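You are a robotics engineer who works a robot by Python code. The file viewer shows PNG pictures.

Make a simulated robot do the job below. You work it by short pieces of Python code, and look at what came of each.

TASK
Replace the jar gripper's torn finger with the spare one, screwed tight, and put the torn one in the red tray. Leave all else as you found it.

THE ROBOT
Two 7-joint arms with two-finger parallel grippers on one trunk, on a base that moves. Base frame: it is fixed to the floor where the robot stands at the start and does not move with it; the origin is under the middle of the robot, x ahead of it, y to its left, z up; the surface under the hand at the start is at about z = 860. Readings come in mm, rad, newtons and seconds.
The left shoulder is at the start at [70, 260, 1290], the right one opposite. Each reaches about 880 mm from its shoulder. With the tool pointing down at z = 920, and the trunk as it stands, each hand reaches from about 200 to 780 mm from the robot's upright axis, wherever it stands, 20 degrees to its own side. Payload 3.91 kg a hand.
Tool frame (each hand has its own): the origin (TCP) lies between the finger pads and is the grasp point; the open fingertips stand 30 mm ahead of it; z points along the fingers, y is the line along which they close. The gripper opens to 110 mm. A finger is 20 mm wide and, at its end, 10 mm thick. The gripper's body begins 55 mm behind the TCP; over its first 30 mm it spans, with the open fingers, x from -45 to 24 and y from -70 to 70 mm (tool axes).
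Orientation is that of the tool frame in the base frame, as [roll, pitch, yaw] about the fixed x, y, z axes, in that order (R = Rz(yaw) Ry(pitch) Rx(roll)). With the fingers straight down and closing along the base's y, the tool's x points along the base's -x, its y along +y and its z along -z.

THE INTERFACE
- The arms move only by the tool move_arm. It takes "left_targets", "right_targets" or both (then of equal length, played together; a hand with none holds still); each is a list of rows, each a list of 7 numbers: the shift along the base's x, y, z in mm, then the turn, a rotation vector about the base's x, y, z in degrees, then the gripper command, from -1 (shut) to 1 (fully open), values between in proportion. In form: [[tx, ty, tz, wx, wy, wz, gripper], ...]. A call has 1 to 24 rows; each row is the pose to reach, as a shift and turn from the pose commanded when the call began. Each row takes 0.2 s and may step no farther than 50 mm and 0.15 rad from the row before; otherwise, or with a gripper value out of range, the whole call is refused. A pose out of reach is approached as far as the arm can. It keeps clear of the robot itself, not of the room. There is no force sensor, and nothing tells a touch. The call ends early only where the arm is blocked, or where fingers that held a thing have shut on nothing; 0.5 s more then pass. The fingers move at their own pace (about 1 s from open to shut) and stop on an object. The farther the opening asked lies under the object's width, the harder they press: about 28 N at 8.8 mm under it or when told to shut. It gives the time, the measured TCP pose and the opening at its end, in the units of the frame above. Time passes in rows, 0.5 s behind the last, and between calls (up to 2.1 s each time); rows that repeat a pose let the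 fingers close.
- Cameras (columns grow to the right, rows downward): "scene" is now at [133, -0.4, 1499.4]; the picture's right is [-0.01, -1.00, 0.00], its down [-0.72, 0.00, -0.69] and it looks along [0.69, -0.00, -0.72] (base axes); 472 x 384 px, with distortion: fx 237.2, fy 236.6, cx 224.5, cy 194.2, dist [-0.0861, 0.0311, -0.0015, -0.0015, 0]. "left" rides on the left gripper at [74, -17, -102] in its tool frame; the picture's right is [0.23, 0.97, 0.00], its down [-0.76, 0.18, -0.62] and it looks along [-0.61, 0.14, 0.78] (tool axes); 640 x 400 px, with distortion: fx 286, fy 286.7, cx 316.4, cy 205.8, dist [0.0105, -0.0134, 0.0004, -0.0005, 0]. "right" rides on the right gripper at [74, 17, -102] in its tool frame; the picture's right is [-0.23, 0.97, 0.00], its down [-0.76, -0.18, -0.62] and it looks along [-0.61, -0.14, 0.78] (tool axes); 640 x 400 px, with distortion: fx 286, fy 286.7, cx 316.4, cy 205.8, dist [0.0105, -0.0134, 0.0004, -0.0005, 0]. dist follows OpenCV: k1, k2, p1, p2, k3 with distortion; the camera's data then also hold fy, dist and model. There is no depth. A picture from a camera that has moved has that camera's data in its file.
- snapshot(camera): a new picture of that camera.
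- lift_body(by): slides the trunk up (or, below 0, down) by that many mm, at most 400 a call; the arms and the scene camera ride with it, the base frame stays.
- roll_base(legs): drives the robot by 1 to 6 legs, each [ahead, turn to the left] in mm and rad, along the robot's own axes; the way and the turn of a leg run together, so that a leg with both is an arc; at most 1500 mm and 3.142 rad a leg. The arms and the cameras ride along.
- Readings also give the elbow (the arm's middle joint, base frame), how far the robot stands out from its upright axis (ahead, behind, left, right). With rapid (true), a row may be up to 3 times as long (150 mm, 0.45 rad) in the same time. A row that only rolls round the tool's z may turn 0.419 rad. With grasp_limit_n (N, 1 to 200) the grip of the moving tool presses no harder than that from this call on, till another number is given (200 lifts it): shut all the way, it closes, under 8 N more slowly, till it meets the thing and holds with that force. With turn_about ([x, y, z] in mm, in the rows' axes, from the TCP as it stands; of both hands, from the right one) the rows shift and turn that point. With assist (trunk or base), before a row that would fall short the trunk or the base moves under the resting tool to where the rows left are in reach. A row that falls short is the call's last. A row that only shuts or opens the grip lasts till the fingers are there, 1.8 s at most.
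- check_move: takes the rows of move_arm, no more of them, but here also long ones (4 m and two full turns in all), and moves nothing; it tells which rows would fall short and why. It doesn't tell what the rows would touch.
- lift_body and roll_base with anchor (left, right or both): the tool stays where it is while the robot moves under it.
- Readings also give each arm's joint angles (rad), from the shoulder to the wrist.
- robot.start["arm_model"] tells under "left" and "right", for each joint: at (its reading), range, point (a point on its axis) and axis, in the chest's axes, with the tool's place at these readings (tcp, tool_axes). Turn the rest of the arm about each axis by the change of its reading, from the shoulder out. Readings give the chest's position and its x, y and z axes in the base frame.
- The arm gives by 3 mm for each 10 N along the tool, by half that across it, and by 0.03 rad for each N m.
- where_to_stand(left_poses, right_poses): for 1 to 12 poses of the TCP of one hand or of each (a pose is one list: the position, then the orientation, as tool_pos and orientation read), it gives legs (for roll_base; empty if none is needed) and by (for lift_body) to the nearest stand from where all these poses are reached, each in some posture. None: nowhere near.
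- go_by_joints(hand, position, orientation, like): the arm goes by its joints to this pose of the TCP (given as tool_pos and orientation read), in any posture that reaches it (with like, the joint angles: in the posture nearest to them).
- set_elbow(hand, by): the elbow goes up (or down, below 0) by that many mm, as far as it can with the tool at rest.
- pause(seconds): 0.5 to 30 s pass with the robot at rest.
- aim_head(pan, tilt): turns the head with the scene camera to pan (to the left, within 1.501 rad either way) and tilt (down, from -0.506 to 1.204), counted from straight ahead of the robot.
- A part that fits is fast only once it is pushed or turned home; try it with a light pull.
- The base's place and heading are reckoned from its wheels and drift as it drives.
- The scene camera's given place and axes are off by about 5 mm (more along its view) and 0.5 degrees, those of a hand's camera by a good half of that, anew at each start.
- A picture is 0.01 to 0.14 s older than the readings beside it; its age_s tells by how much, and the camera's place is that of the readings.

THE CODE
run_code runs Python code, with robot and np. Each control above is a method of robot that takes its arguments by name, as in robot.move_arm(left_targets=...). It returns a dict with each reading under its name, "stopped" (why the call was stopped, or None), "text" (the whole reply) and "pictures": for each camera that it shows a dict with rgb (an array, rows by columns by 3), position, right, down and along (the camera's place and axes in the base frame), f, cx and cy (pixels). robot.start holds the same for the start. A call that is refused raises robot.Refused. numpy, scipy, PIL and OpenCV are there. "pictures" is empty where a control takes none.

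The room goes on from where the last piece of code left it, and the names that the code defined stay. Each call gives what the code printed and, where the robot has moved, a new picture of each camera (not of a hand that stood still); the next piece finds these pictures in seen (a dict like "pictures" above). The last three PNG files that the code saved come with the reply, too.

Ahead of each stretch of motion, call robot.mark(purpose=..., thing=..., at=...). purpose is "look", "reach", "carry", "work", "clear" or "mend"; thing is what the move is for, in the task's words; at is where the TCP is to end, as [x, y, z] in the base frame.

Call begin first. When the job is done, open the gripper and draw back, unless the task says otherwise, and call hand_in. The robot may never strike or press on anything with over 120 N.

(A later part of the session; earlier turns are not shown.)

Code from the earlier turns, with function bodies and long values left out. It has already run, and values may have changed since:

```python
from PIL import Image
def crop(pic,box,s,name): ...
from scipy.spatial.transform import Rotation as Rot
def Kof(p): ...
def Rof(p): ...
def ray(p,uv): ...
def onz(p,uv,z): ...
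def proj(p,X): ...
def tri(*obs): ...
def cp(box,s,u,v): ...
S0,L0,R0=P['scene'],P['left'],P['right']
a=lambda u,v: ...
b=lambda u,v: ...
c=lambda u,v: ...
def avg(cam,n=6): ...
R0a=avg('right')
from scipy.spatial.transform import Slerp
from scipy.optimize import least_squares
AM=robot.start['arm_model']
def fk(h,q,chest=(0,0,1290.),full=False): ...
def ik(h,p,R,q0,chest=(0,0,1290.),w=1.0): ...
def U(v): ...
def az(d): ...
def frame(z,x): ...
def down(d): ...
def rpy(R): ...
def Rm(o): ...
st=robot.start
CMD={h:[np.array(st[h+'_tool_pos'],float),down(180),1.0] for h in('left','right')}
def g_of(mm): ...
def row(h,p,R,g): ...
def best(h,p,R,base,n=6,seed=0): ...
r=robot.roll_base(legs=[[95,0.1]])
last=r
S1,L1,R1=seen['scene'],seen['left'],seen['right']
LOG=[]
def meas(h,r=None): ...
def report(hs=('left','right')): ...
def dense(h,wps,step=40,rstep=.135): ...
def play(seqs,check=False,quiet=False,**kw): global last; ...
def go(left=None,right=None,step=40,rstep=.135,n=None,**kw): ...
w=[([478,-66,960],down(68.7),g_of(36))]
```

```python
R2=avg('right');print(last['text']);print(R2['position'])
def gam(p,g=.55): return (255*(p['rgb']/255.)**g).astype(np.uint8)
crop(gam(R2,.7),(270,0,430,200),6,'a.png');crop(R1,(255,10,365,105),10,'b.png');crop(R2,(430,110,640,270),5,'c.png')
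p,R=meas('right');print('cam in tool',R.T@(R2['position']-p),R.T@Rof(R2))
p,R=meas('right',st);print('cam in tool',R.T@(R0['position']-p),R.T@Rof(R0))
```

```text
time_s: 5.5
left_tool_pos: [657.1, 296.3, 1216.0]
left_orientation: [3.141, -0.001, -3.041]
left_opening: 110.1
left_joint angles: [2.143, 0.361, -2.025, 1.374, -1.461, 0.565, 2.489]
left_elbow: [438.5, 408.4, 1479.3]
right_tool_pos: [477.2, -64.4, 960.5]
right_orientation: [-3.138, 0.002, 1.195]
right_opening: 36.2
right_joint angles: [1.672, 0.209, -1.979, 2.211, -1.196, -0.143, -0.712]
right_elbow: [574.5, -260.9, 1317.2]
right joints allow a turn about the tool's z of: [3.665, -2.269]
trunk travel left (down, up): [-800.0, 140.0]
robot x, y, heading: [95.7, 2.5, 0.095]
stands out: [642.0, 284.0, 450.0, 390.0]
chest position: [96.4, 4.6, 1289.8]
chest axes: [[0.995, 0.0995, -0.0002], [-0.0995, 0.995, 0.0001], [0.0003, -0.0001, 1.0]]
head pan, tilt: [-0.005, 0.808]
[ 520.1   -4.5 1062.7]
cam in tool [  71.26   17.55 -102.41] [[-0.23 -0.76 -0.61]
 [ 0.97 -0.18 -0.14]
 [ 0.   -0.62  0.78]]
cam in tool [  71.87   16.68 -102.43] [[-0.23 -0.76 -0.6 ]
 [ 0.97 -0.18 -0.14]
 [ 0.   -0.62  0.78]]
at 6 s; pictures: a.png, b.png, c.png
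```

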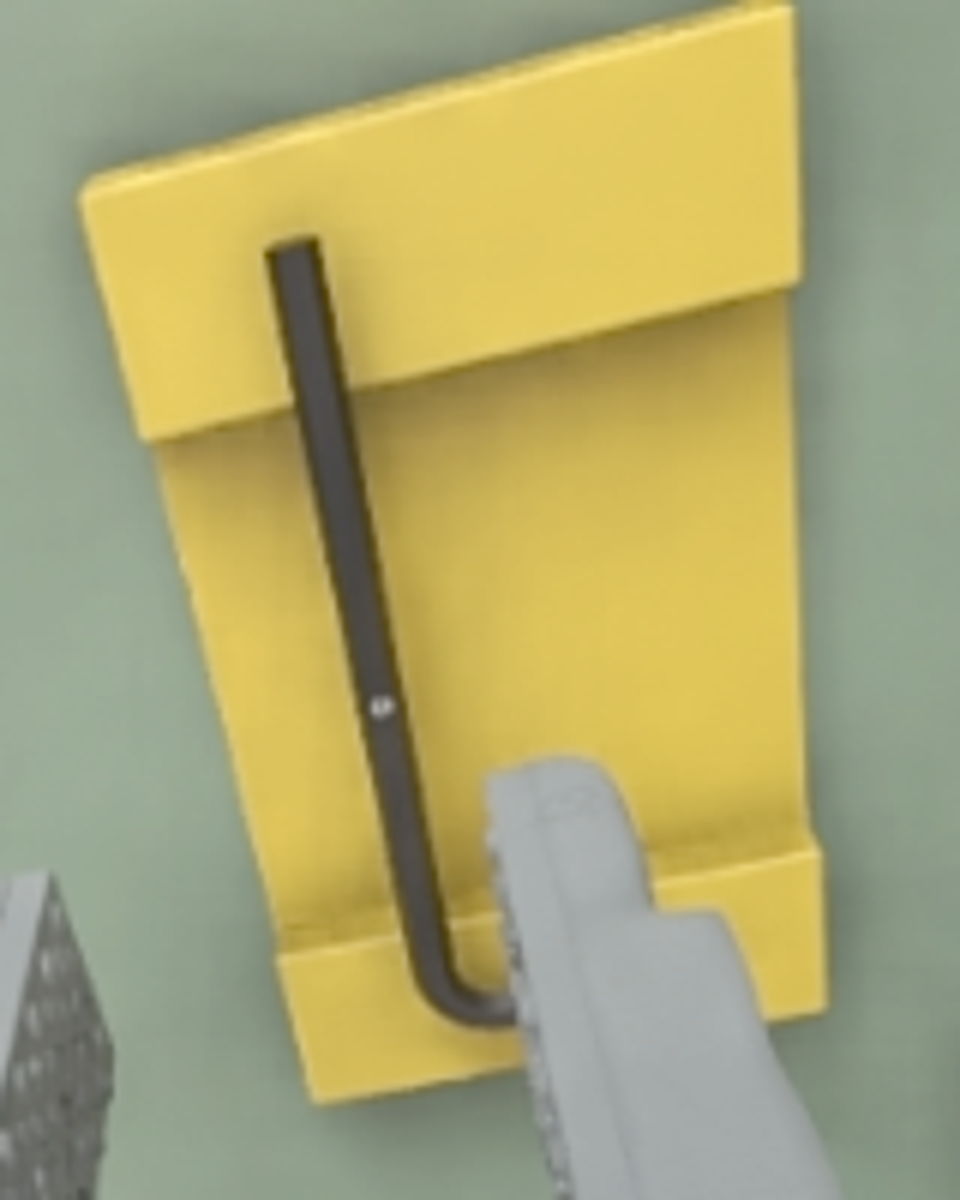

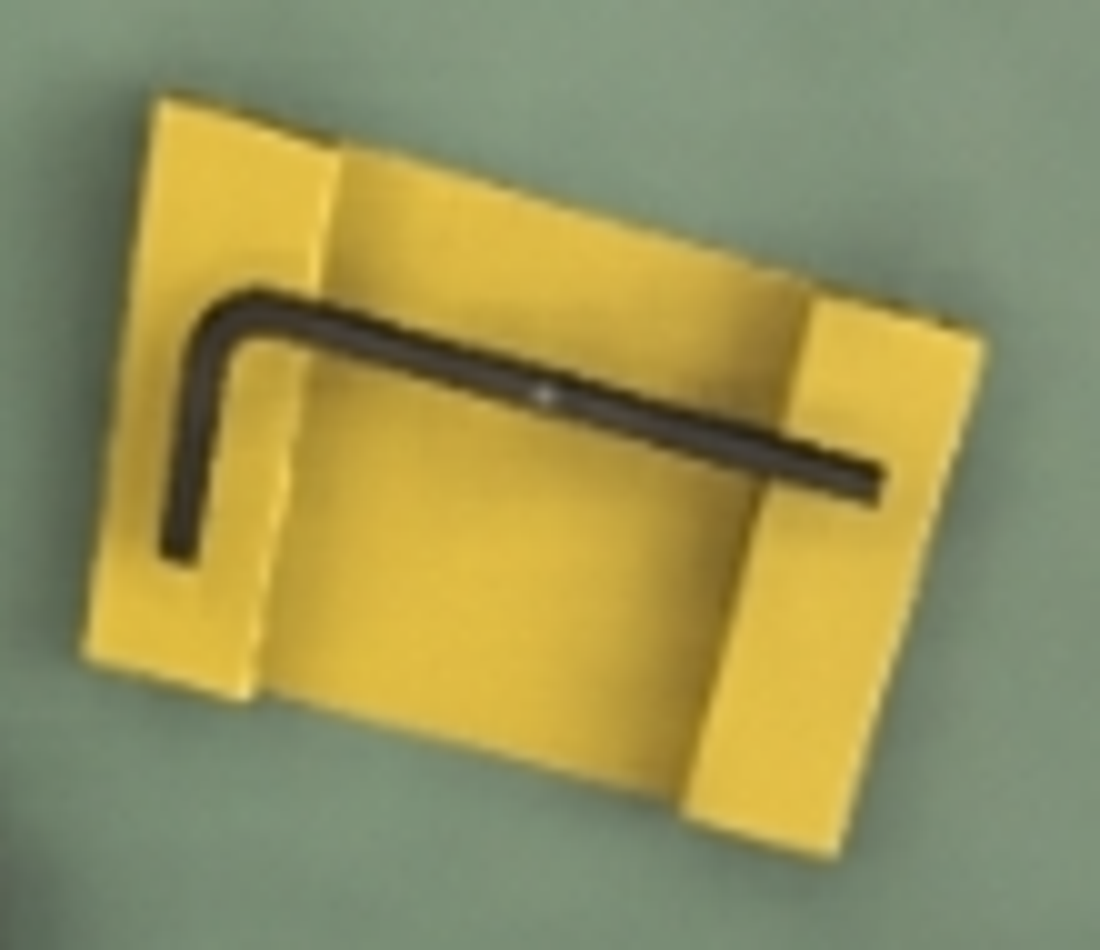

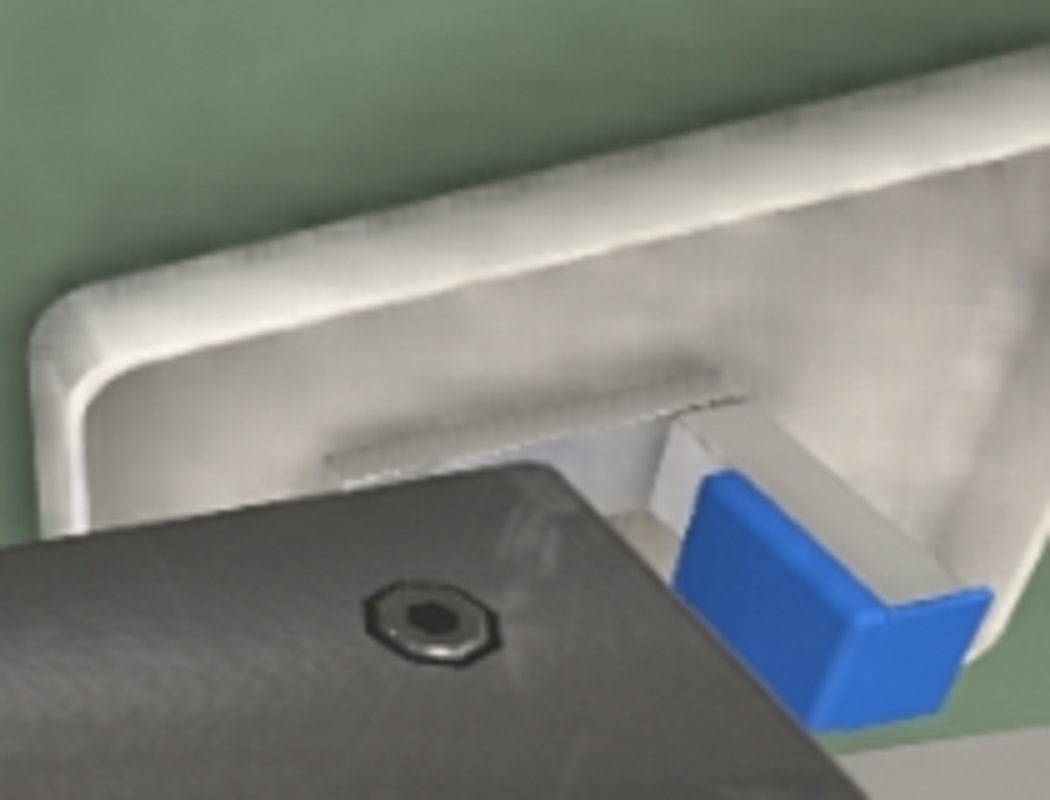

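```python
def V(p,o,s): return lambda u,v:(p,cp(o,s,u,v))
A=V(R2,(270,0),6);B=V(R1,(255,10),10);C=V(R0a,(300,90),12)
print(R1['position'])
for n,x,y,z in [('mark',(381,707),(545,394),(641,347)),('tip',(292,246),(882,486),(996,388)),('r1a',(84,192),(986,343),(1094,243)),('r1b',(793,6),(837,858),(945,733)),('r1c',(802,277),(682,815),(781,703)),('r1d',(143,441),(813,297),(917,220)),('r2a',(278,960),(340,153),(420,145)),('r2b',(821,850),(249,701),(335,645)),('r2c',(828,1005),(83,657),(165,622)),('r2d',(314,1104),(160,98),(238,117))]:
    print(n,tri(A(*x),B(*y)),tri(A(*x),C(*z)))
for z in (860,862,864,866): print(z,onz(*A(808,825),z),onz(*A(277,925),z))
print('table corner',tri((R0,(201,38)),(S1,(347,361))),'card corner',tri(b(1228,940),(L1,(334,218))))
print('width',np.linalg.norm(onz(*A(265,252),873)-onz(*A(319,238),873)))
```

```text
[ 406.   -53.4 1301.3]
mark (array([481.96, -75.44, 857.76]), [2.65, 2.65]) (array([483.45, -73.72, 862.95]), [2.21, 2.21])
tip (array([500.66, -29.73, 849.32]), [2.32, 2.32]) (array([501.59, -28.4 , 858.3 ]), [2.41, 2.41])
r1a (array([484.9 , -13.39, 844.41]), [1.89, 1.89]) (array([486.39, -12.98, 853.35]), [1.84, 1.84])
r1b (array([552.47, -40.48, 851.58]), [3.37, 3.37]) (array([552.86, -39.55, 856.72]), [2.5, 2.5])
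r1c (array([543.13, -63.27, 851.67]), [3.43, 3.43]) (array([543.73, -61.94, 855.57]), [2.77, 2.77])
r1d (array([475.53, -36.86, 848.64]), [1.64, 1.64]) (array([477.09, -35.57, 855.97]), [1.73, 1.73])
r2a (array([450.73, -98.38, 854.89]), [2.63, 2.63]) (array([452.46, -97.03, 858.37]), [2.06, 2.06])
r2b (array([ 517.38, -124.29,  856.68]), [3.44, 3.44]) (array([ 518.34, -121.92,  860.25]), [2.84, 2.84])
r2c (array([ 508.64, -147.24,  855.51]), [3.51, 3.51]) (array([ 509.87, -144.34,  859.43]), [2.76, 2.76])
r2d (array([ 441.68, -120.51,  855.55]), [2.67, 2.67]) (array([ 443.6 , -118.87,  858.91]), [2.04, 2.04])
860 [ 520.31 -120.36  860.  ] [456.86 -93.78 860.  ]
862 [ 520.31 -119.22  862.  ] [457.48 -92.9  862.  ]
864 [ 520.31 -118.07  864.  ] [458.11 -92.02 864.  ]
866 [ 520.3  -116.93  866.  ] [458.73 -91.14 866.  ]
table corner (array([ 322.7 , -226.7 ,  931.21]), [1.06, 1.06]) card corner (array([949.34, 435.19, 864.49]), [0.27, 0.27])
width 5.354403365643491
at 6 s; pictures: none, as the robot has not moved
```

```python
def grid(items,name,cols=2):
    ims=[]
    for rgb,box,s in items:
        rgb=rgb['rgb'] if isinstance(rgb,dict) else rgb
        im=Image.fromarray(rgb).crop(box);ims.append(im.resize((int(im.width*s),int(im.height*s)),Image.BICUBIC))
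    w=max(i.width for i in ims);h=max(i.height for i in ims);rows=-(-len(ims)//cols)
    G=Image.new('RGB',(w*cols,h*rows))
    for k,i in enumerate(ims): G.paste(i,((k%cols)*w,(k//cols)*h))
    G.save(name)
grid([(R0a,(175,145,235,205),10),(R0a,(415,100,475,160),10),(R2,(240,135,300,195),10),(R2,(335,115,395,175),10)],'a.png')
def intool(pic,h,r=None):
    p,R=meas(h,r);q=dict(pic);q['position']=R.T@(pic['position']-p)
    for k in('right','down','along'): q[k]=R.T@pic[k]
    return q
RT=intool(R0,'right',st)
for o in (110.2,36.2):
    print(o,[proj(RT,[x,s*o/2,30]) for s in(-1,1) for x in (10,5,-5,-10)])
crop(gam(R2,.7),(40,100,640,400),2.4,'b.png')
```

```text
110.2 [array([211.26, 163.89]), array([215.46, 171.81]), array([223.37, 186.74]), array([227.1 , 193.79]), array([425.41, 117.27]), array([425.4 , 127.09]), array([425.37, 145.51]), array([425.36, 154.15])]
36.2 [array([278.09, 149.39]), array([281.07, 157.87]), array([286.68, 173.84]), array([289.32, 181.37]), array([348.19, 134.13]), array([349.8 , 143.23]), array([352.82, 160.34]), array([354.24, 168.39])]
at 6 s; pictures: a.png, b.png
```

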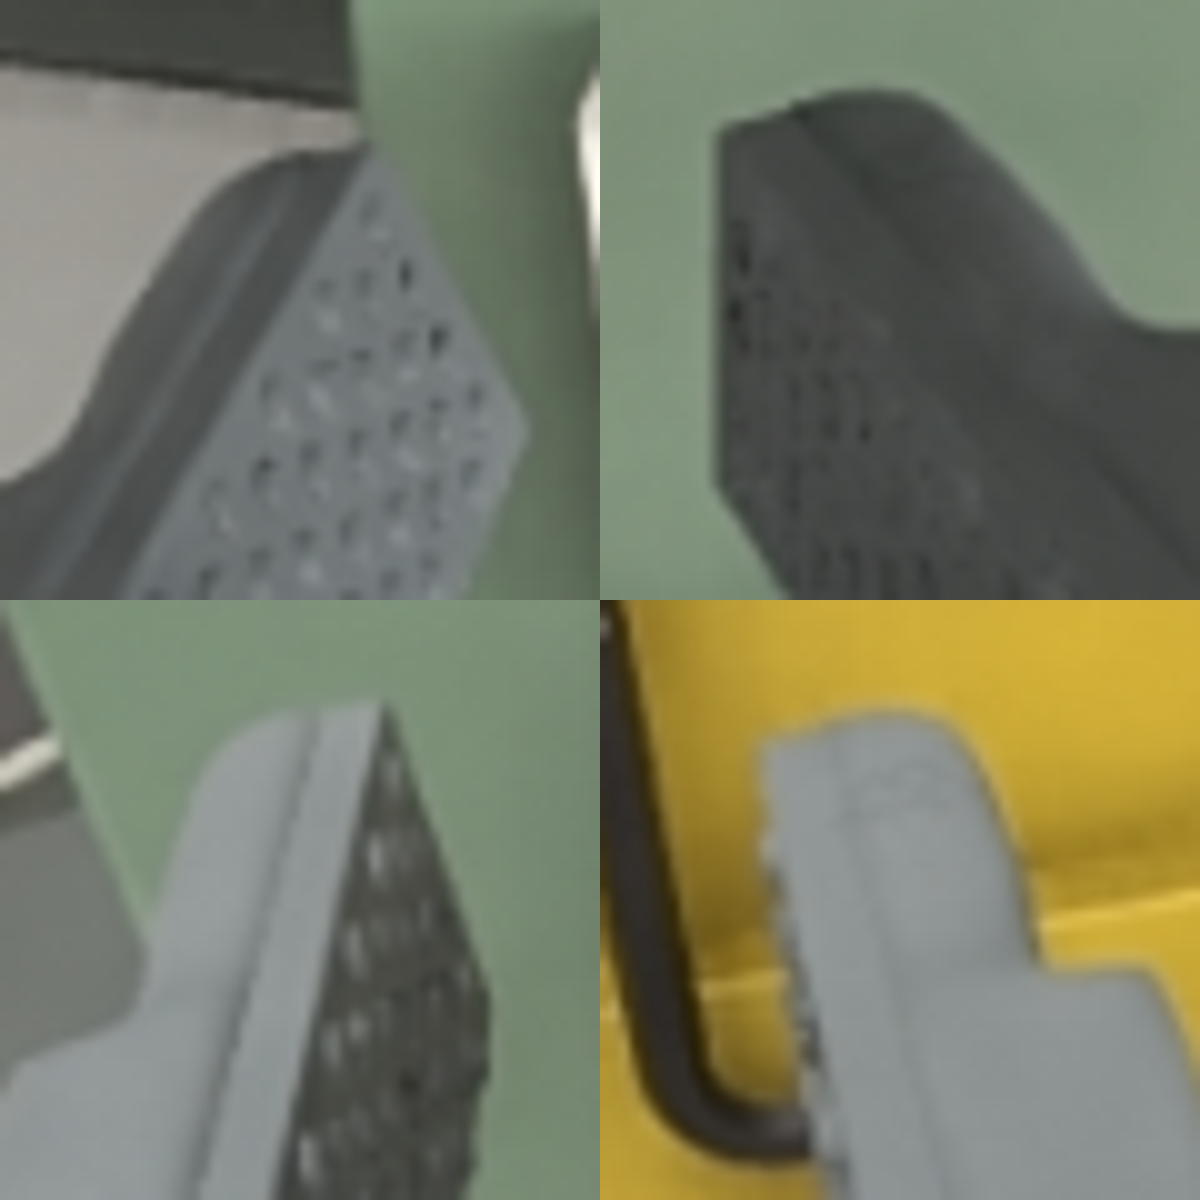

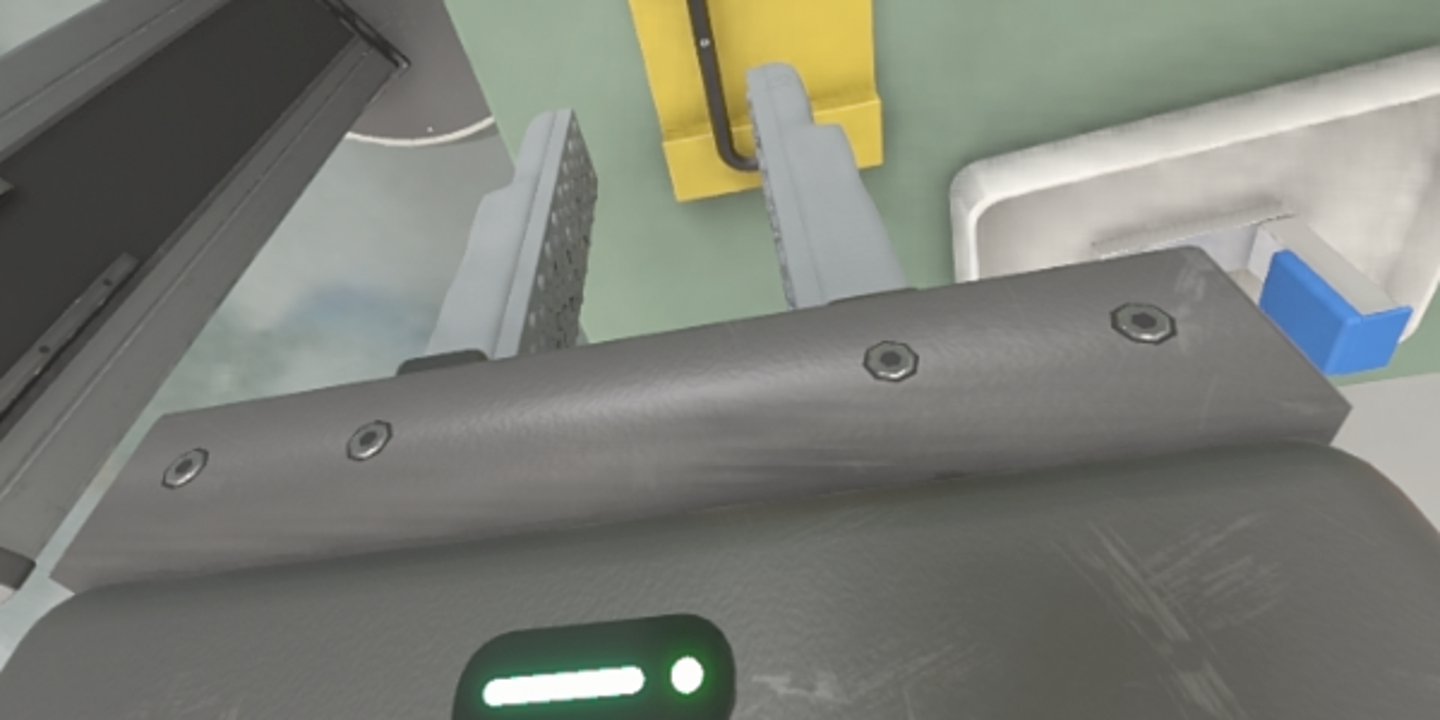

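```python
LT=intool(L0,'left',st)
NOM={'right':(np.array([71.7,17,-102.3]),Rof(RT)),'left':(np.array([71.7,-17,-102.3]),Rof(LT))}
print(LT['position'],Rof(LT).round(4),Rof(RT).round(4))
Mx=np.diag([1,-1,1.]);Rl=Mx@Rof(RT)@np.diag([-1,1,1.]);Rl=Rot.from_matrix([Rl,Rof(LT)]).mean().as_matrix()
NOM['left']=(NOM['left'][0],Rl);NOM['right']=(NOM['right'][0],Mx@Rl@np.diag([-1,1,1.]))
KH=Kof(R0);DH=np.array(R0['dist'])
def pj(Xc):
    x,y=Xc[0]/Xc[2],Xc[1]/Xc[2];r2=x*x+y*y;k=1+DH[0]*r2+DH[1]*r2*r2
    return np.array([KH[0,0]*(x*k+2*DH[2]*x*y+DH[3]*(r2+2*x*x))+KH[0,2],KH[1,1]*(y*k+DH[2]*(r2+2*y*y)+2*DH[3]*x*y)+KH[1,2]])
VIEWS={};OBS=[];TOOLOBS=[];LINEOBS=[];PRI={}
def tool_from_pic(pic,h):
    R=Rof(pic)@NOM[h][1].T;return pic['position']-R@NOM[h][0],R
def addview(n,pic,h,r=None,sp=.7,sr=.12):
    p,R=tool_from_pic(pic,h)
    if r is not None:
        p2,R2_=meas(h,r);p=(p+p2)/2;R=Rot.from_matrix([R,R2_]).mean().as_matrix()
    VIEWS[n]=dict(pic=pic,h=h,p=p,R=R,sp=sp,sr=sr,d=np.zeros(6))
def ob(n,o,s,sig=.4,**pts):
    for k,uv in pts.items(): OBS.append((n,k,np.array(cp(o,s,*uv)),sig))
MNT={'left':np.zeros(6),'right':np.zeros(6)};PT={}
rv=lambda d:Rot.from_rotvec(np.radians(d)).as_matrix()
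def mount(h,m=None):
    m=MNT[h] if m is None else m;return NOM[h][0]+m[:3],rv(m[3:])@NOM[h][1]
def vpose(n,d=None):
    v=VIEWS[n];d=v['d'] if d is None else d;return v['p']+d[:3],rv(d[3:])@v['R']
def mkcam(h,p=np.zeros(3),R=np.eye(3),pic=None):
    c_,Rc=mount(h);q=dict(pic or R0);q['position']=p+R@c_;M=R@Rc;q['right'],q['down'],q['along']=M.T;return q
def cam(n): return mkcam(VIEWS[n]['h'],*vpose(n),VIEWS[n]['pic'])
EXTRA=[]
def ba(show=True):
    vs=[n for n in VIEWS if any(o[0]==n for o in OBS)];ks=[k for k in dict.fromkeys(o[1] for o in OBS) if sum(o[1]==k for o in OBS)>1]
    for k in ks:
        if k not in PT: PT[k]=tri(*[(cam(o[0]),o[2]) for o in OBS if o[1]==k])[0]
    x0=np.r_[MNT['left'],MNT['right'],np.ravel([VIEWS[n]['d'] for n in vs]),np.ravel([PT[k] for k in ks])];nv=len(vs)
    O=[o for o in OBS if o[1] in ks]
    def f(x):
        m={'left':mount('left',x[:6]),'right':mount('right',x[6:12])};D=x[12:12+6*nv].reshape(-1,6);X=dict(zip(ks,x[12+6*nv:].reshape(-1,3)));res=[];Cs={}
        for n,d in zip(vs,D):
            p,R=vpose(n,d);c_,Rc=m[VIEWS[n]['h']];Cs[n]=(p+R@c_,R@Rc)
        for n,k,uv,s in O: res.append((pj((X[k]-Cs[n][0])@Cs[n][1])-uv)/s)
        for h,Xt,uv,s in TOOLOBS: res.append((pj((Xt-m[h][0])@m[h][1])-uv)/s)
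        for n,d in zip(vs,D): res+=[d[:3]/VIEWS[n]['sp'],d[3:]/VIEWS[n]['sr']]
        res.append(x[:12]/np.tile([2,2,2,.25,.25,.25],2))
        for e in EXTRA: res.append(np.atleast_1d(e(X)))
        return np.concatenate(res)
    s=least_squares(f,x0,loss='soft_l1',f_scale=2,max_nfev=25);x=s.x
    MNT['left'],MNT['right']=x[:6],x[6:12];sd=np.sqrt(np.diag(np.linalg.pinv(s.jac.T@s.jac)))
    for i,n in enumerate(vs): VIEWS[n]['d']=x[12+6*i:18+6*i]
    for i,k in enumerate(ks): PT[k]=x[12+6*nv+3*i:15+6*nv+3*i]
    print('rms',np.sqrt(np.mean(s.fun**2)).round(2),'L',MNT['left'],sd[:6],'R',MNT['right'],sd[6:12])
    print('bad',[(o[0],o[1],(s.fun[2*i:2*i+2]*o[3]).round(1).tolist()) for i,o in enumerate(O) if np.abs(s.fun[2*i:2*i+2]).max()>2.2],'tool',s.fun[2*len(O):2*len(O)+2*len(TOOLOBS)].round(1))
    if show:
        for n in vs: print(n,VIEWS[n]['d'])
        for i,k in enumerate(ks):
            if show is True or k in show: print(k,PT[k],sd[12+6*nv+3*i:15+6*nv+3*i])
for X,uv in [((10,-55.1,30),(211.75,158.85)),((-10,-55.1,30),(227.55,187.75)),((10,55.1,30),(426.55,112.55)),((-10,55.1,30),(426.25,148.05)),((10,-18.1,30),(278.05,144.55)),((-10,-18.1,30),(288.75,174.55)),((10,18.1,30),(350.55,129.05))]:
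    X=np.array(X,float);X[1]+=.4*np.sign(X[1]);TOOLOBS.append(('right',X,np.array(uv),.7))
addview('R0',R0a,'right',st,sp=np.array([2,2,.7]),sr=np.array([.12,.12,.3]));addview('R1',R1,'right',None,sp=np.array([2.5,1.5,1]),sr=.2);addview('R2',R2,'right',last)
for n,x,y,z in [('mark',(381,707),(545,394),(641,347)),('tip',(292,246),(882,486),(996,388)),('r1a',(84,192),(986,343),(1094,243)),('r1b',(793,6),(837,858),(945,733)),('r1c',(802,277),(682,815),(781,703)),('r1d',(143,441),(813,297),(917,220)),('r2a',(278,960),(340,153),(420,145)),('r2b',(821,850),(249,701),(335,645)),('r2c',(828,1005),(83,657),(165,622)),('r2d',(314,1104),(160,98),(238,117))]:
    ob('R2',(270,0),6,.6,**{n:x});ob('R1',(255,10),10,.5,**{n:y});ob('R0',(300,90),12,.5,**{n:z})
rails=['r1a','r1b','r1c','r1d','r2a','r2b','r2c','r2d']
EXTRA.append(lambda X:(np.array([X[k][2] for k in rails])-np.mean([X[k][2] for k in rails]))/.3)
ba()
```

```text
[  72.31  -17.22 -101.18] [[ 0.23 -0.76 -0.61]
 [ 0.97  0.18  0.14]
 [-0.   -0.62  0.78]] [[-0.23 -0.76 -0.6 ]
 [ 0.97 -0.18 -0.14]
 [ 0.   -0.62  0.78]]
rms 0.48 L [0. 0. 0. 0. 0. 0.] [2.   2.   2.   0.25 0.25 0.25] R [-0.62 -1.1  -2.13  0.1  -0.34 -0.08] [0.57 0.55 0.49 0.17 0.21 0.17]
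bad [] tool [ 0.  -0.7 -0.1  0.9  0.1 -1.1  0.   1.2  0.4 -0.8  0.9  2.2 -1.3 -0.8]
R0 [ 0.45 -0.27  0.05  0.   -0.01 -0.26]
R1 [ 1.65  0.15  0.09  0.01 -0.06  0.03]
R2 [-0.18  0.   -0.1   0.    0.01  0.03]
mark [483.59 -74.11 871.83] [0.79 0.9  2.14]
tip [501.11 -29.97 869.56] [0.78 0.78 2.48]
r1a [486.33 -14.82 866.51] [0.81 0.76 1.97]
r1b [550.92 -40.69 866.62] [0.84 0.82 1.98]
r1c [542.16 -62.31 866.53] [0.81 0.87 1.98]
r1d [477.44 -36.76 866.58] [0.81 0.78 1.97]
r2a [453.35 -97.   866.61] [0.86 0.95 1.95]
r2b [ 518.17 -122.53  866.61] [0.81 1.08 1.96]
r2c [ 509.62 -144.48  866.53] [0.84 1.17 1.96]
r2d [ 444.53 -118.68  866.6 ] [0.89 1.03 1.95]
at 6 s; pictures: none, as the robot has not moved
```

```python
c2=cam('R2')
for z in (858,860,862): print(z,onz(c2,A(808,825)[1],z),onz(c2,A(277,925)[1],z))
print('corner',onz(c2,A(490,1008)[1],869.3),onz(c2,A(425,930)[1],869.3),onz(c2,A(292,246)[1],869.3))
KG=np.array([487.0,-65.3,892.5])
robot.mark(purpose='reach',thing='hex key',at=KG.tolist())
go(right=[(KG+[0,0,25],down(68.4),g_of(26)),(KG,down(68.4),g_of(22))],step=15)
R3=avg('right');addview('R3',R3,'right',last);crop(gam(R3,.7),(230,0,490,270),4.5,'a.png')
```

```text
858 [ 518.19 -123.6   858.  ] [453.26 -96.6  858.  ]
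860 [ 518.19 -122.45  860.  ] [453.89 -95.71 860.  ]
862 [ 518.19 -121.29  862.  ] [454.52 -94.81 862.  ]
corner [ 473.05 -117.55  869.3 ] [ 472.02 -102.85  869.3 ] [501.16 -30.11 869.3 ]
right pos [485.5 -63.1 894.8] err [-1.5  2.2  2.3] rot err deg [-0.01 -0.03  0.24] open 21.9 q [ 1.54  0.2  -2.06  2.06 -1.14 -0.26 -0.85]
chest [96.4, 5.0, 1290.0] t 7.0 stopped None
at 7 s; pictures: scene, right, a.png
```

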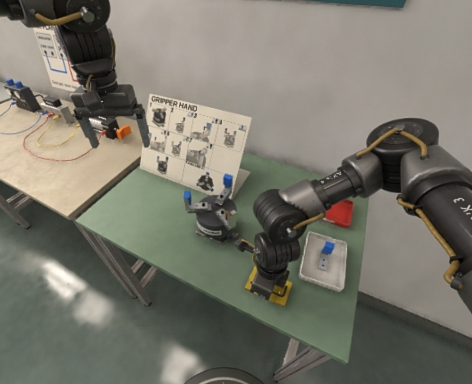

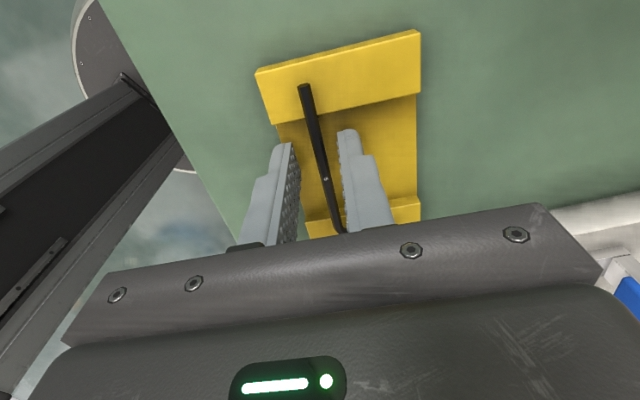

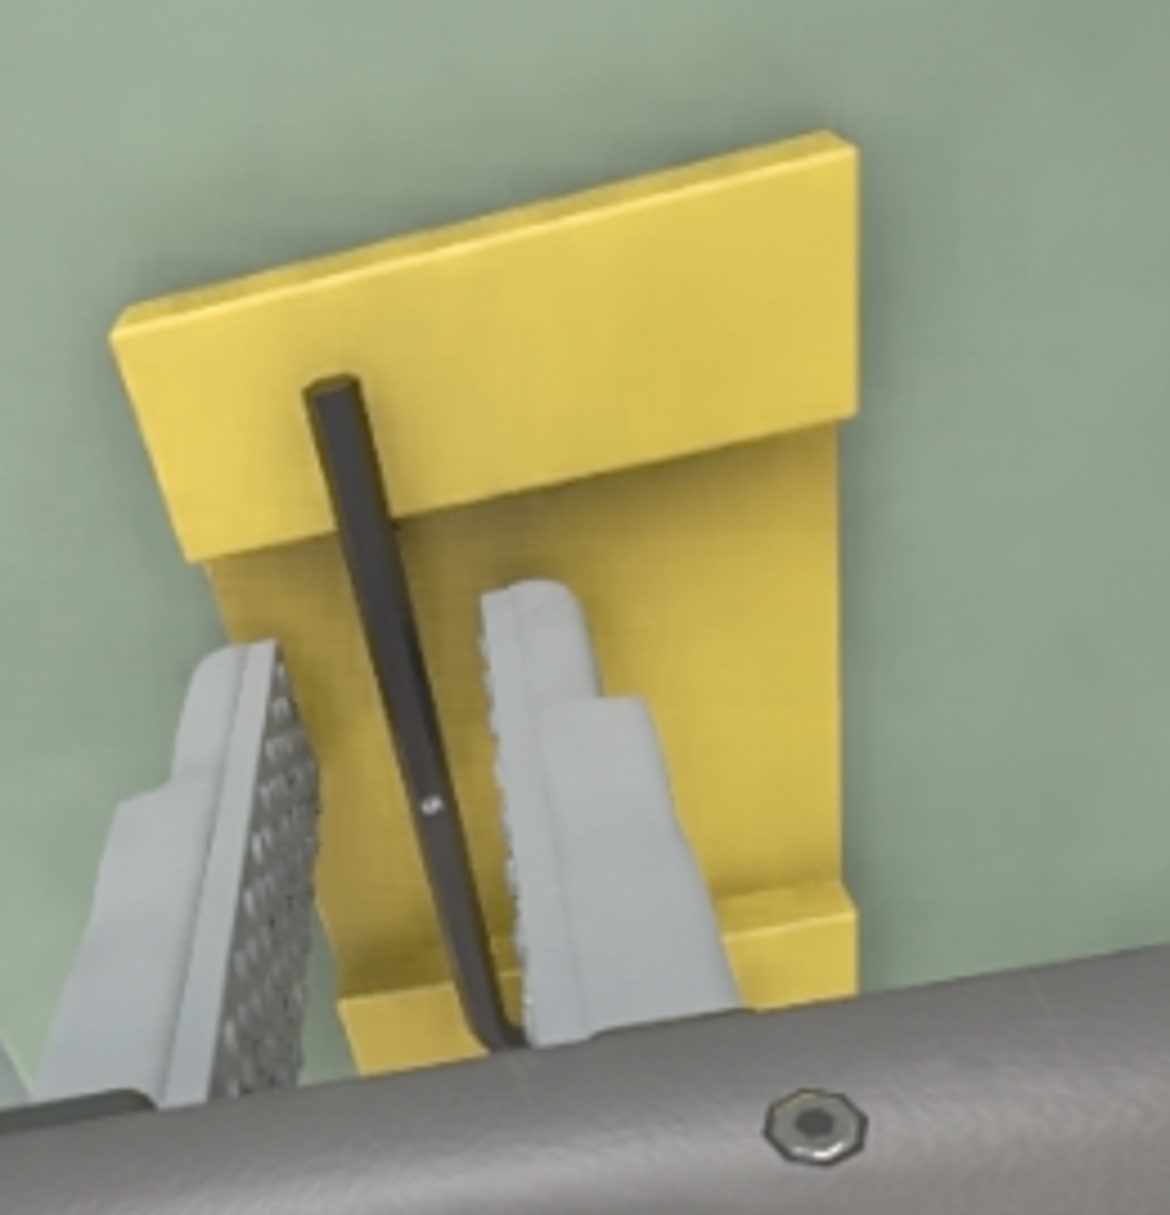

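```python
ob('R3',(230,0),4.5,.5,mark=(431,804),tip=(331,388),r1a=(113,337),r1b=(857,148),r1c=(857,414),r1d=(189,562),r2a=(338,1001),r2b=(857,912),flb=(841,881))
ob('R2',(270,0),6,.6,flb=(808,825))
ba()
p,R=vpose('R3');print(p,[ (k,R.T@(PT[k]-p)) for k in('mark','tip','flb','r2b')])
c3=cam('R3');print([onz(c3,cp((230,0),4.5,824,129),z) for z in (854,856,858)])
BASE=(96.4,4.8,0.0996,1290.)
def toB(p,R):
    Rz=Rot.from_euler('z',-BASE[2]).as_matrix();return Rz@(np.array(p,float)-[BASE[0],BASE[1],0]),Rz@R
def fkw(h,q,full=False):
    Rz=Rot.from_euler('z',BASE[2]).as_matrix();p,R,pts=fk(h,q,full=True);o=np.array([BASE[0],BASE[1],0]);return (Rz@p+o,Rz@R,pts@Rz.T+o) if full else (Rz@p+o,Rz@R)
for c_,r in LOG:
    for h in c_: print(h,c_[h][0],np.array(r[h+'_tool_pos']),fkw(h,r[h+'_joint angles'])[0],r['chest position'])
print(tool_from_pic(R2,'right')[0],tool_from_pic(R3,'right')[0])
```

```text
rms 0.46 L [0. 0. 0. 0. 0. 0.] [2.   2.   2.   0.25 0.25 0.25] R [-0.39 -1.08 -2.02  0.1  -0.43 -0.08] [0.56 0.54 0.49 0.17 0.2  0.17]
bad [] tool [ 0.  -0.7 -0.1  0.9  0.1 -1.  -0.   1.2  0.4 -0.8  0.9  2.2 -1.3 -0.7]
R0 [ 0.42 -0.22  0.01  0.   -0.01 -0.25]
R1 [ 1.41  0.11  0.03  0.   -0.05  0.04]
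R2 [-0.25 -0.18  0.21 -0.    0.    0.04]
R3 [ 0.09  0.19 -0.24 -0.01  0.01 -0.02]
mark [483.6  -74.1  872.91] [0.6  0.73 1.4 ]
tip [501.09 -30.16 870.84] [0.59 0.61 1.69]
r1a [486.13 -15.18 867.76] [0.62 0.56 1.32]
r1b [550.72 -40.75 867.8 ] [0.59 0.64 1.34]
r1c [542.05 -62.42 867.72] [0.57 0.69 1.33]
r1d [477.45 -36.74 867.74] [0.62 0.59 1.32]
r2a [453.46 -96.85 867.74] [0.68 0.77 1.29]
r2b [ 518.21 -122.37  867.76] [0.59 0.89 1.31]
r2c [ 509.57 -144.27  867.7 ] [0.69 0.96 1.32]
r2d [ 444.67 -118.56  867.77] [0.73 0.85 1.31]
flb [ 518.06 -122.61  860.59] [0.61 2.03 2.77]
[486.11 -63.3  895.17] [('mark', array([-10.93,   1.61,  22.28])), ('tip', array([36.36,  1.83, 24.27])), ('flb', array([-43.48,  51.4 ,  34.66])), ('r2b', array([-43.21,  51.45,  27.48]))]
[array([551.19, -41.42, 854.  ]), array([550.86, -40.89, 856.  ]), array([550.52, -40.35, 858.  ])]
left [ 660.6  296.4 1214.8] [ 657.1  296.3 1216. ] [ 657.47  295.67 1214.97] [96.4, 4.6, 1289.8]
right [478. -66. 960.] [477.2 -64.4 960.5] [475.68 -65.27 961.07] [96.4, 4.6, 1289.8]
left [ 660.6  296.4 1214.8] [ 657.   296.8 1216. ] [ 657.47  295.67 1214.97] [96.4, 5.0, 1290.0]
right [487.  -65.3 892.5] [485.5 -63.1 894.8] [484.71 -64.35 895.14] [96.4, 5.0, 1290.0]
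[477.5  -65.17 960.72] [486.54 -63.88 896.01]
at 7 s; pictures: none, as the robot has not moved
```

```python
KG=KG+[1.6,-.6,-2.5]
robot.mark(purpose='reach',thing='hex key',at=KG.tolist())
play({'right':[(KG,down(68.4),g_of(16)),(KG,down(68.4),-1)]})
R4=avg('right',3);KGm=meas('right')
robot.mark(purpose='carry',thing='hex key',at=(KG+[0,0,60]).tolist())
go(right=[(KG+[0,0,60],down(68.4),-1)],step=20)
R5=avg('right');grid([(gam(R4,.7),(250,30,430,250),3.5),(gam(R5,.7),(250,30,430,250),3.5)],'a.png')
```

```text
right pos [486.1 -65.8 891.8] err [-2.5  0.1  1.8] rot err deg [0.03 0.08 0.24] open 4.7 q [ 1.53  0.2  -2.07  2.06 -1.13 -0.27 -0.86]
chest [96.2, 4.9, 1290.0] t 7.7 stopped None
right pos [486.4 -64.9 950.9] err [-2.2  1.   0.9] rot err deg [-0.01 -0.03  0.24] open 4.7 q [ 1.65  0.21 -1.99  2.16 -1.19 -0.15 -0.76]
chest [96.3, 4.8, 1289.9] t 8.8 stopped None
at 9 s; pictures: scene, right, a.png
```

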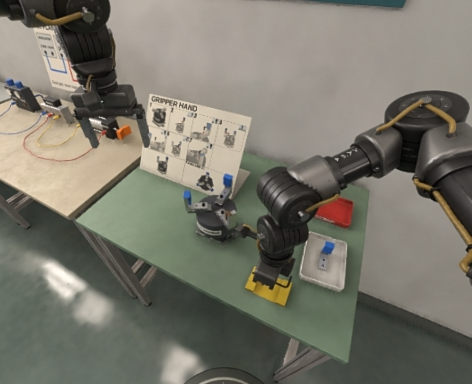

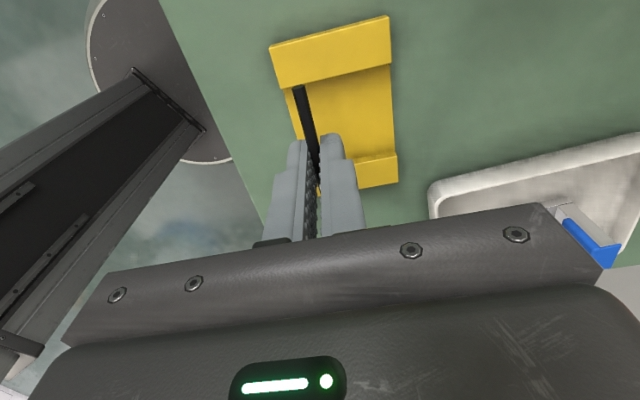

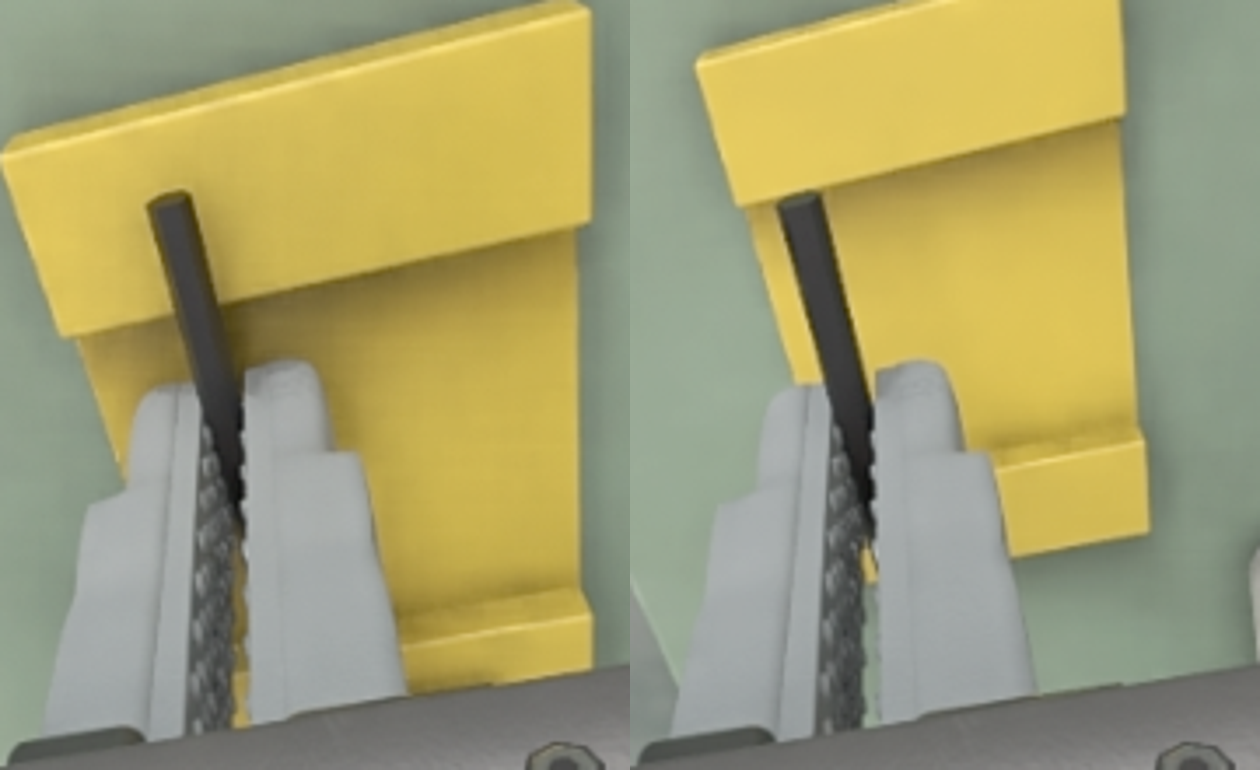

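```python
offR=np.array([-1.8,1.2,1.4]);CMD['right'][0]=CMD['right'][0]+offR;KG=KG+offR
CMD['left'][0]=np.mean([r['left_tool_pos'] for c_,r in LOG],0);CMD['left'][1]=Rot.from_euler('xyz',[r['left_orientation'] for c_,r in LOG]).mean().as_matrix()
print(np.array([r['left_tool_pos']+[1000*v for v in r['left_orientation']] for c_,r in LOG]))
def tilt(head,dn,up=1): return frame(az(head)*np.cos(np.radians(dn))+[0,0,-np.sin(np.radians(dn))],[0,0,up])
def left_for(pR,RR,back=0,tip=np.array([37,0,21.5]),L=84):
    RL=frame(RR[:,0],-RR[:,1]);return pR+RR@tip-RL[:,2]*(L+back),RL
qr=np.array(last['right_joint angles']);ql=np.array(last['left_joint angles'])
for hd,dn in [(50,40),(60,45),(45,30),(60,55)]:
  for HP in ([530,-30,1060.],[560,-60,1100.]):
    HP=np.array(HP);HR=tilt(hd,dn,-1)
    print(hd,dn,HP,*ik('right',*toB(HP,HR),qr),*ik('left',*toB(*left_for(HP,HR)),ql))
print('view',*ik('right',*toB([685,10,990],tilt(45,5)),np.array([1.2,.2,-2,1.5,-1,-1,1])))
HP=np.array([530,-30,1060.]);HR=tilt(50,40,-1)
go(right=[(HP,HR,-1)],left=[(*left_for(HP,HR,60),g_of(30))],check=True)
print(left_for(HP,HR,60))
```

```text
[[  657.1   296.3  1216.   3141.     -1.  -3041. ]
 [  657.    296.8  1216.   3141.     -1.  -3041. ]
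 [  656.8   296.6  1216.   3141.     -1.  -3041. ]
 [  656.9   296.5  1216.   3141.     -1.  -3041. ]]
50 40 [ 530.  -30. 1060.] [ 1.87 -0.29 -2.57  2.51 -1.47 -1.48 -2.24] 45.67398485430889 [ 1.46 -0.06 -2.57  0.69 -1.47  2.    3.  ] 400.1083375788652
50 40 [ 560.  -60. 1100.] [ 1.92 -0.21 -2.57  2.51 -1.47 -1.5  -2.28] 78.2993077921122 [ 1.57 -0.1  -2.57  0.72 -1.47  2.01  3.  ] 415.9709769347349
60 45 [ 530.  -30. 1060.] [ 1.83 -0.32 -2.57  2.51 -1.47 -1.5  -2.36] 82.90042833184422 [ 1.41  0.   -2.57  0.74 -1.47  2.01  3.  ] 409.92979571649494
60 45 [ 560.  -60. 1100.] [ 1.8   0.13 -1.92  2.51 -1.45 -0.92 -3.  ] 111.00135404842881 [ 1.51 -0.04 -2.57  0.76 -1.47  2.01  3.  ] 429.36801675714486
45 30 [ 530.  -30. 1060.] [ 1.88 -0.19 -2.57  2.51 -1.37 -1.58 -2.35] 13.332336971464184 [ 1.48 -0.11 -2.57  0.52 -1.47  1.84  3.  ] 409.1023983272866
45 30 [ 560.  -60. 1100.] [ 1.92 -0.12 -2.57  2.51 -1.47 -1.59 -2.28] 38.00905242931218 [ 1.6  -0.15 -2.57  0.57 -1.47  1.88  3.  ] 422.98143053508034
60 55 [ 530.  -30. 1060.] [ 1.75  0.06 -1.88  2.51 -1.47 -0.76 -3.  ] 85.19801645416328 [ 1.41  0.01 -2.57  0.84 -1.47  2.01  3.  ] 384.89627830103313
60 55 [ 560.  -60. 1100.] [ 1.84  0.12 -1.82  2.51 -1.47 -0.65 -3.  ] 113.67902464480953 [ 1.51 -0.03 -2.57  0.85 -1.47  2.01  3.  ] 406.7625149181805
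view [ 1.53 -0.1  -2.57  1.88 -1.47 -1.95  0.8 ] 59.67094781176437
22 rows: left hand would fall short: row 6, 7, 8, 9, 10, 11, 12, 13, 14, 15, 16, 17, 18, 19, 20, 21, 22 (row 6: joint 5, 7 at its end (1 is at the shoulder); short by 10.0 mm and 0.087 rad; another posture of the arm reaches the last pose; with assist the robot looks for a place from which the rows are in reach)
right hand would fall short: row 16, 17, 18, 19, 20, 21, 22 (row 16: the arm would meet the robot's body; short by 7.0 mm and 0.157 rad; another posture of the arm reaches the last pose; with assist the robot looks for a place from which the rows are in reach)
(array([ 584.8 ,   35.3 , 1128.15]), array([[ 0.77, -0.49, -0.41],
       [-0.64, -0.59, -0.49],
       [-0.  ,  0.64, -0.77]]))
at 9 s; pictures: scene
```

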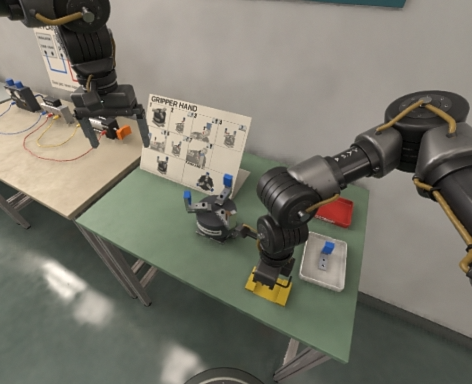

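```python
import time
def chk(**W):
    D={h:dense(h,w) for h,w in W.items()};n=24
    return robot.check_move(**{h+'_targets':[row(h,*d[0]((i+1)/n)) for i in range(n)] for h,d in D.items()})['text']
def left_for(pR,RR,back=0,sgn=-1,tip=np.array([37,0,21.5]),L=84):
    RL=frame(RR[:,0],sgn*RR[:,1]);return pR+RR@tip-RL[:,2]*(L+back),RL
t0=time.time()
for hd,dn in [(70,45),(90,45),(90,30),(110,45),(90,55)]:
  for HP in ([560,-30,1080.],[520,20,1100.]):
    HP=np.array(HP);HR=tilt(hd,dn,-1)
    mid=(CMD['right'][0]+HP)/2
    a_=chk(right=[(mid,down(-20),-1),(HP,HR,-1)])
    pl,RL=left_for(HP,HR,60,1)
    b_=chk(left=[(pl,RL,0),(*left_for(HP,HR,0,1),0)])
    pl,RL=left_for(HP,HR,60,-1)
    c_=chk(left=[((pl+CMD['left'][0])/2,down(95),0),(pl,RL,0),(*left_for(HP,HR,0,-1),0)])
    sh=lambda t:t[t.find('('):][:70] if '(' in t else 'ok'
    print(hd,dn,HP,sh(a_),'|',sh(b_),'|',sh(c_))
print(time.time()-t0)
```

```text
70 45 [ 560.  -30. 1080.] ok | ok | (row 21: joint 5, 7 at its end (1 is at the shoulder); short by 5.0 mm
70 45 [ 520.   20. 1100.] ok | ok | (row 21: joint 5, 7 at its end (1 is at the shoulder); short by 5.0 mm
90 45 [ 560.  -30. 1080.] ok | ok | (row 22: joint 5, 7 at its end (1 is at the shoulder); short by 7.0 mm
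90 45 [ 520.   20. 1100.] ok | (row 18: joint 5, 7 at its end (1 is at the shoulder); short by 12.0 m | (row 22: joint 5, 7 at its end (1 is at the shoulder); short by 7.0 mm
90 30 [ 560.  -30. 1080.] ok | (row 17: joint 5, 7 at its end (1 is at the shoulder); short by 9.0 mm | (row 22: joint 5, 7 at its end (1 is at the shoulder); short by 7.0 mm
90 30 [ 520.   20. 1100.] ok | (row 14: joint 5, 7 at its end (1 is at the shoulder); short by 8.0 mm | (row 22: joint 5, 7 at its end (1 is at the shoulder); short by 7.0 mm
110 45 [ 560.  -30. 1080.] ok | (row 9: joint 5, 7 at its end (1 is at the shoulder); short by 9.0 mm  | ok
110 45 [ 520.   20. 1100.] ok | (row 9: joint 5, 7 at its end (1 is at the shoulder); short by 14.0 mm | ok
90 55 [ 560.  -30. 1080.] ok | ok | (row 23: joint 5, 7 at its end (1 is at the shoulder); short by 12.0 m
90 55 [ 520.   20. 1100.] ok | ok | (row 23: joint 5, 7 at its end (1 is at the shoulder); short by 13.0 m
6.247473955154419
at 9 s; pictures: scene
```

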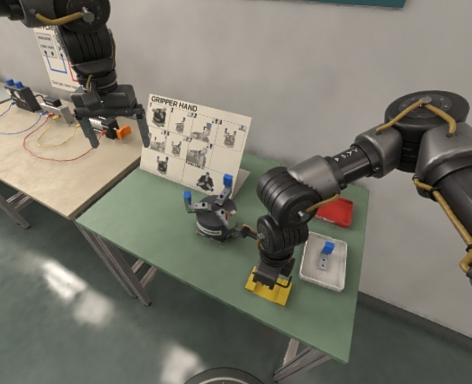

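```python
def rows_of(h,seq):
    out=[];prev=np.zeros(3)
    for s in seq:
        r=row(h,*s);w=np.array(r[3:6]);n=np.linalg.norm(w)
        if n>1e-6: w=min([w*(n+360*k)/n for k in(-2,-1,0,1)],key=lambda v:np.linalg.norm(v-prev))
        prev=w;r[3:6]=map(float,w);out.append(r)
    return out
def play(seqs,check=False,quiet=False,**kw):
    global last
    n=len(next(iter(seqs.values())))
    if check:
        idx=np.unique(np.linspace(0,n-1,min(n,24)).round().astype(int))
        t=robot.check_move(**{h+'_targets':rows_of(h,[s[i] for i in idx]) for h,s in seqs.items()})['text'];print(n,'rows:',t);return t=='every row is in reach'
    for ch in np.array_split(np.arange(n),int(np.ceil(n/24))):
        last=robot.move_arm(**{h+'_targets':rows_of(h,[s[i] for i in ch]) for h,s in seqs.items()},**kw)
        for h,s in seqs.items(): CMD[h]=[np.array(s[ch[-1]][0],float),s[ch[-1]][1].copy(),s[ch[-1]][2]]
        LOG.append(({h:[CMD[h][0].copy(),CMD[h][1].copy(),CMD[h][2]] for h in CMD},last))
        if last['stopped']: print('STOPPED',last['text']);return False
    if not quiet: report(tuple(seqs))
    return True
def chk(**W):
    D={h:dense(h,w) for h,w in W.items()};n=24
    return robot.check_move(**{h+'_targets':rows_of(h,[d[0]((i+1)/n) for i in range(n)]) for h,d in D.items()})['text']
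HP=np.array([550,-30,1080.]);HR=tilt(82,50,-1)
wr=[((CMD['right'][0]+HP)/2+[0,0,20],down(-20),-1),(HP,HR,-1)];wl=[(*left_for(HP,HR,45,1),g_of(30))]
print(chk(right=wr,left=wl+[(*left_for(HP,HR,0,1),g_of(24))]))
robot.mark(purpose='carry',thing='hex key',at=HP.tolist())
if go(right=wr,left=wl,rstep=.145,check=True):
    go(right=wr,left=wl,rstep=.145)
    L6=avg('left');R6=avg('right');r6=last
    crop(gam(L6,.7),(200,20,440,260),5,'a.png')
```

```text
every row is in reach
22 rows: every row is in reach
left pos [ 560.5   52.8 1123.7] err [-1.23 -0.68  1.03] rot err deg [ 0.16 -0.14  0.  ] open 30.0 q [ 1.66  0.52 -1.68  1.91 -0.64  0.35  2.9 ]
right pos [ 549.5  -28.8 1080.3] err [-0.5  1.2  0.3] rot err deg [0.08 0.24 0.17] open 4.7 q [ 1.65  0.7  -1.71  2.24 -0.78 -0.13  1.72]
chest [97.4, 4.2, 1290.7] t 13.9 stopped None
at 14 s; pictures: scene, right, left, a.png
```

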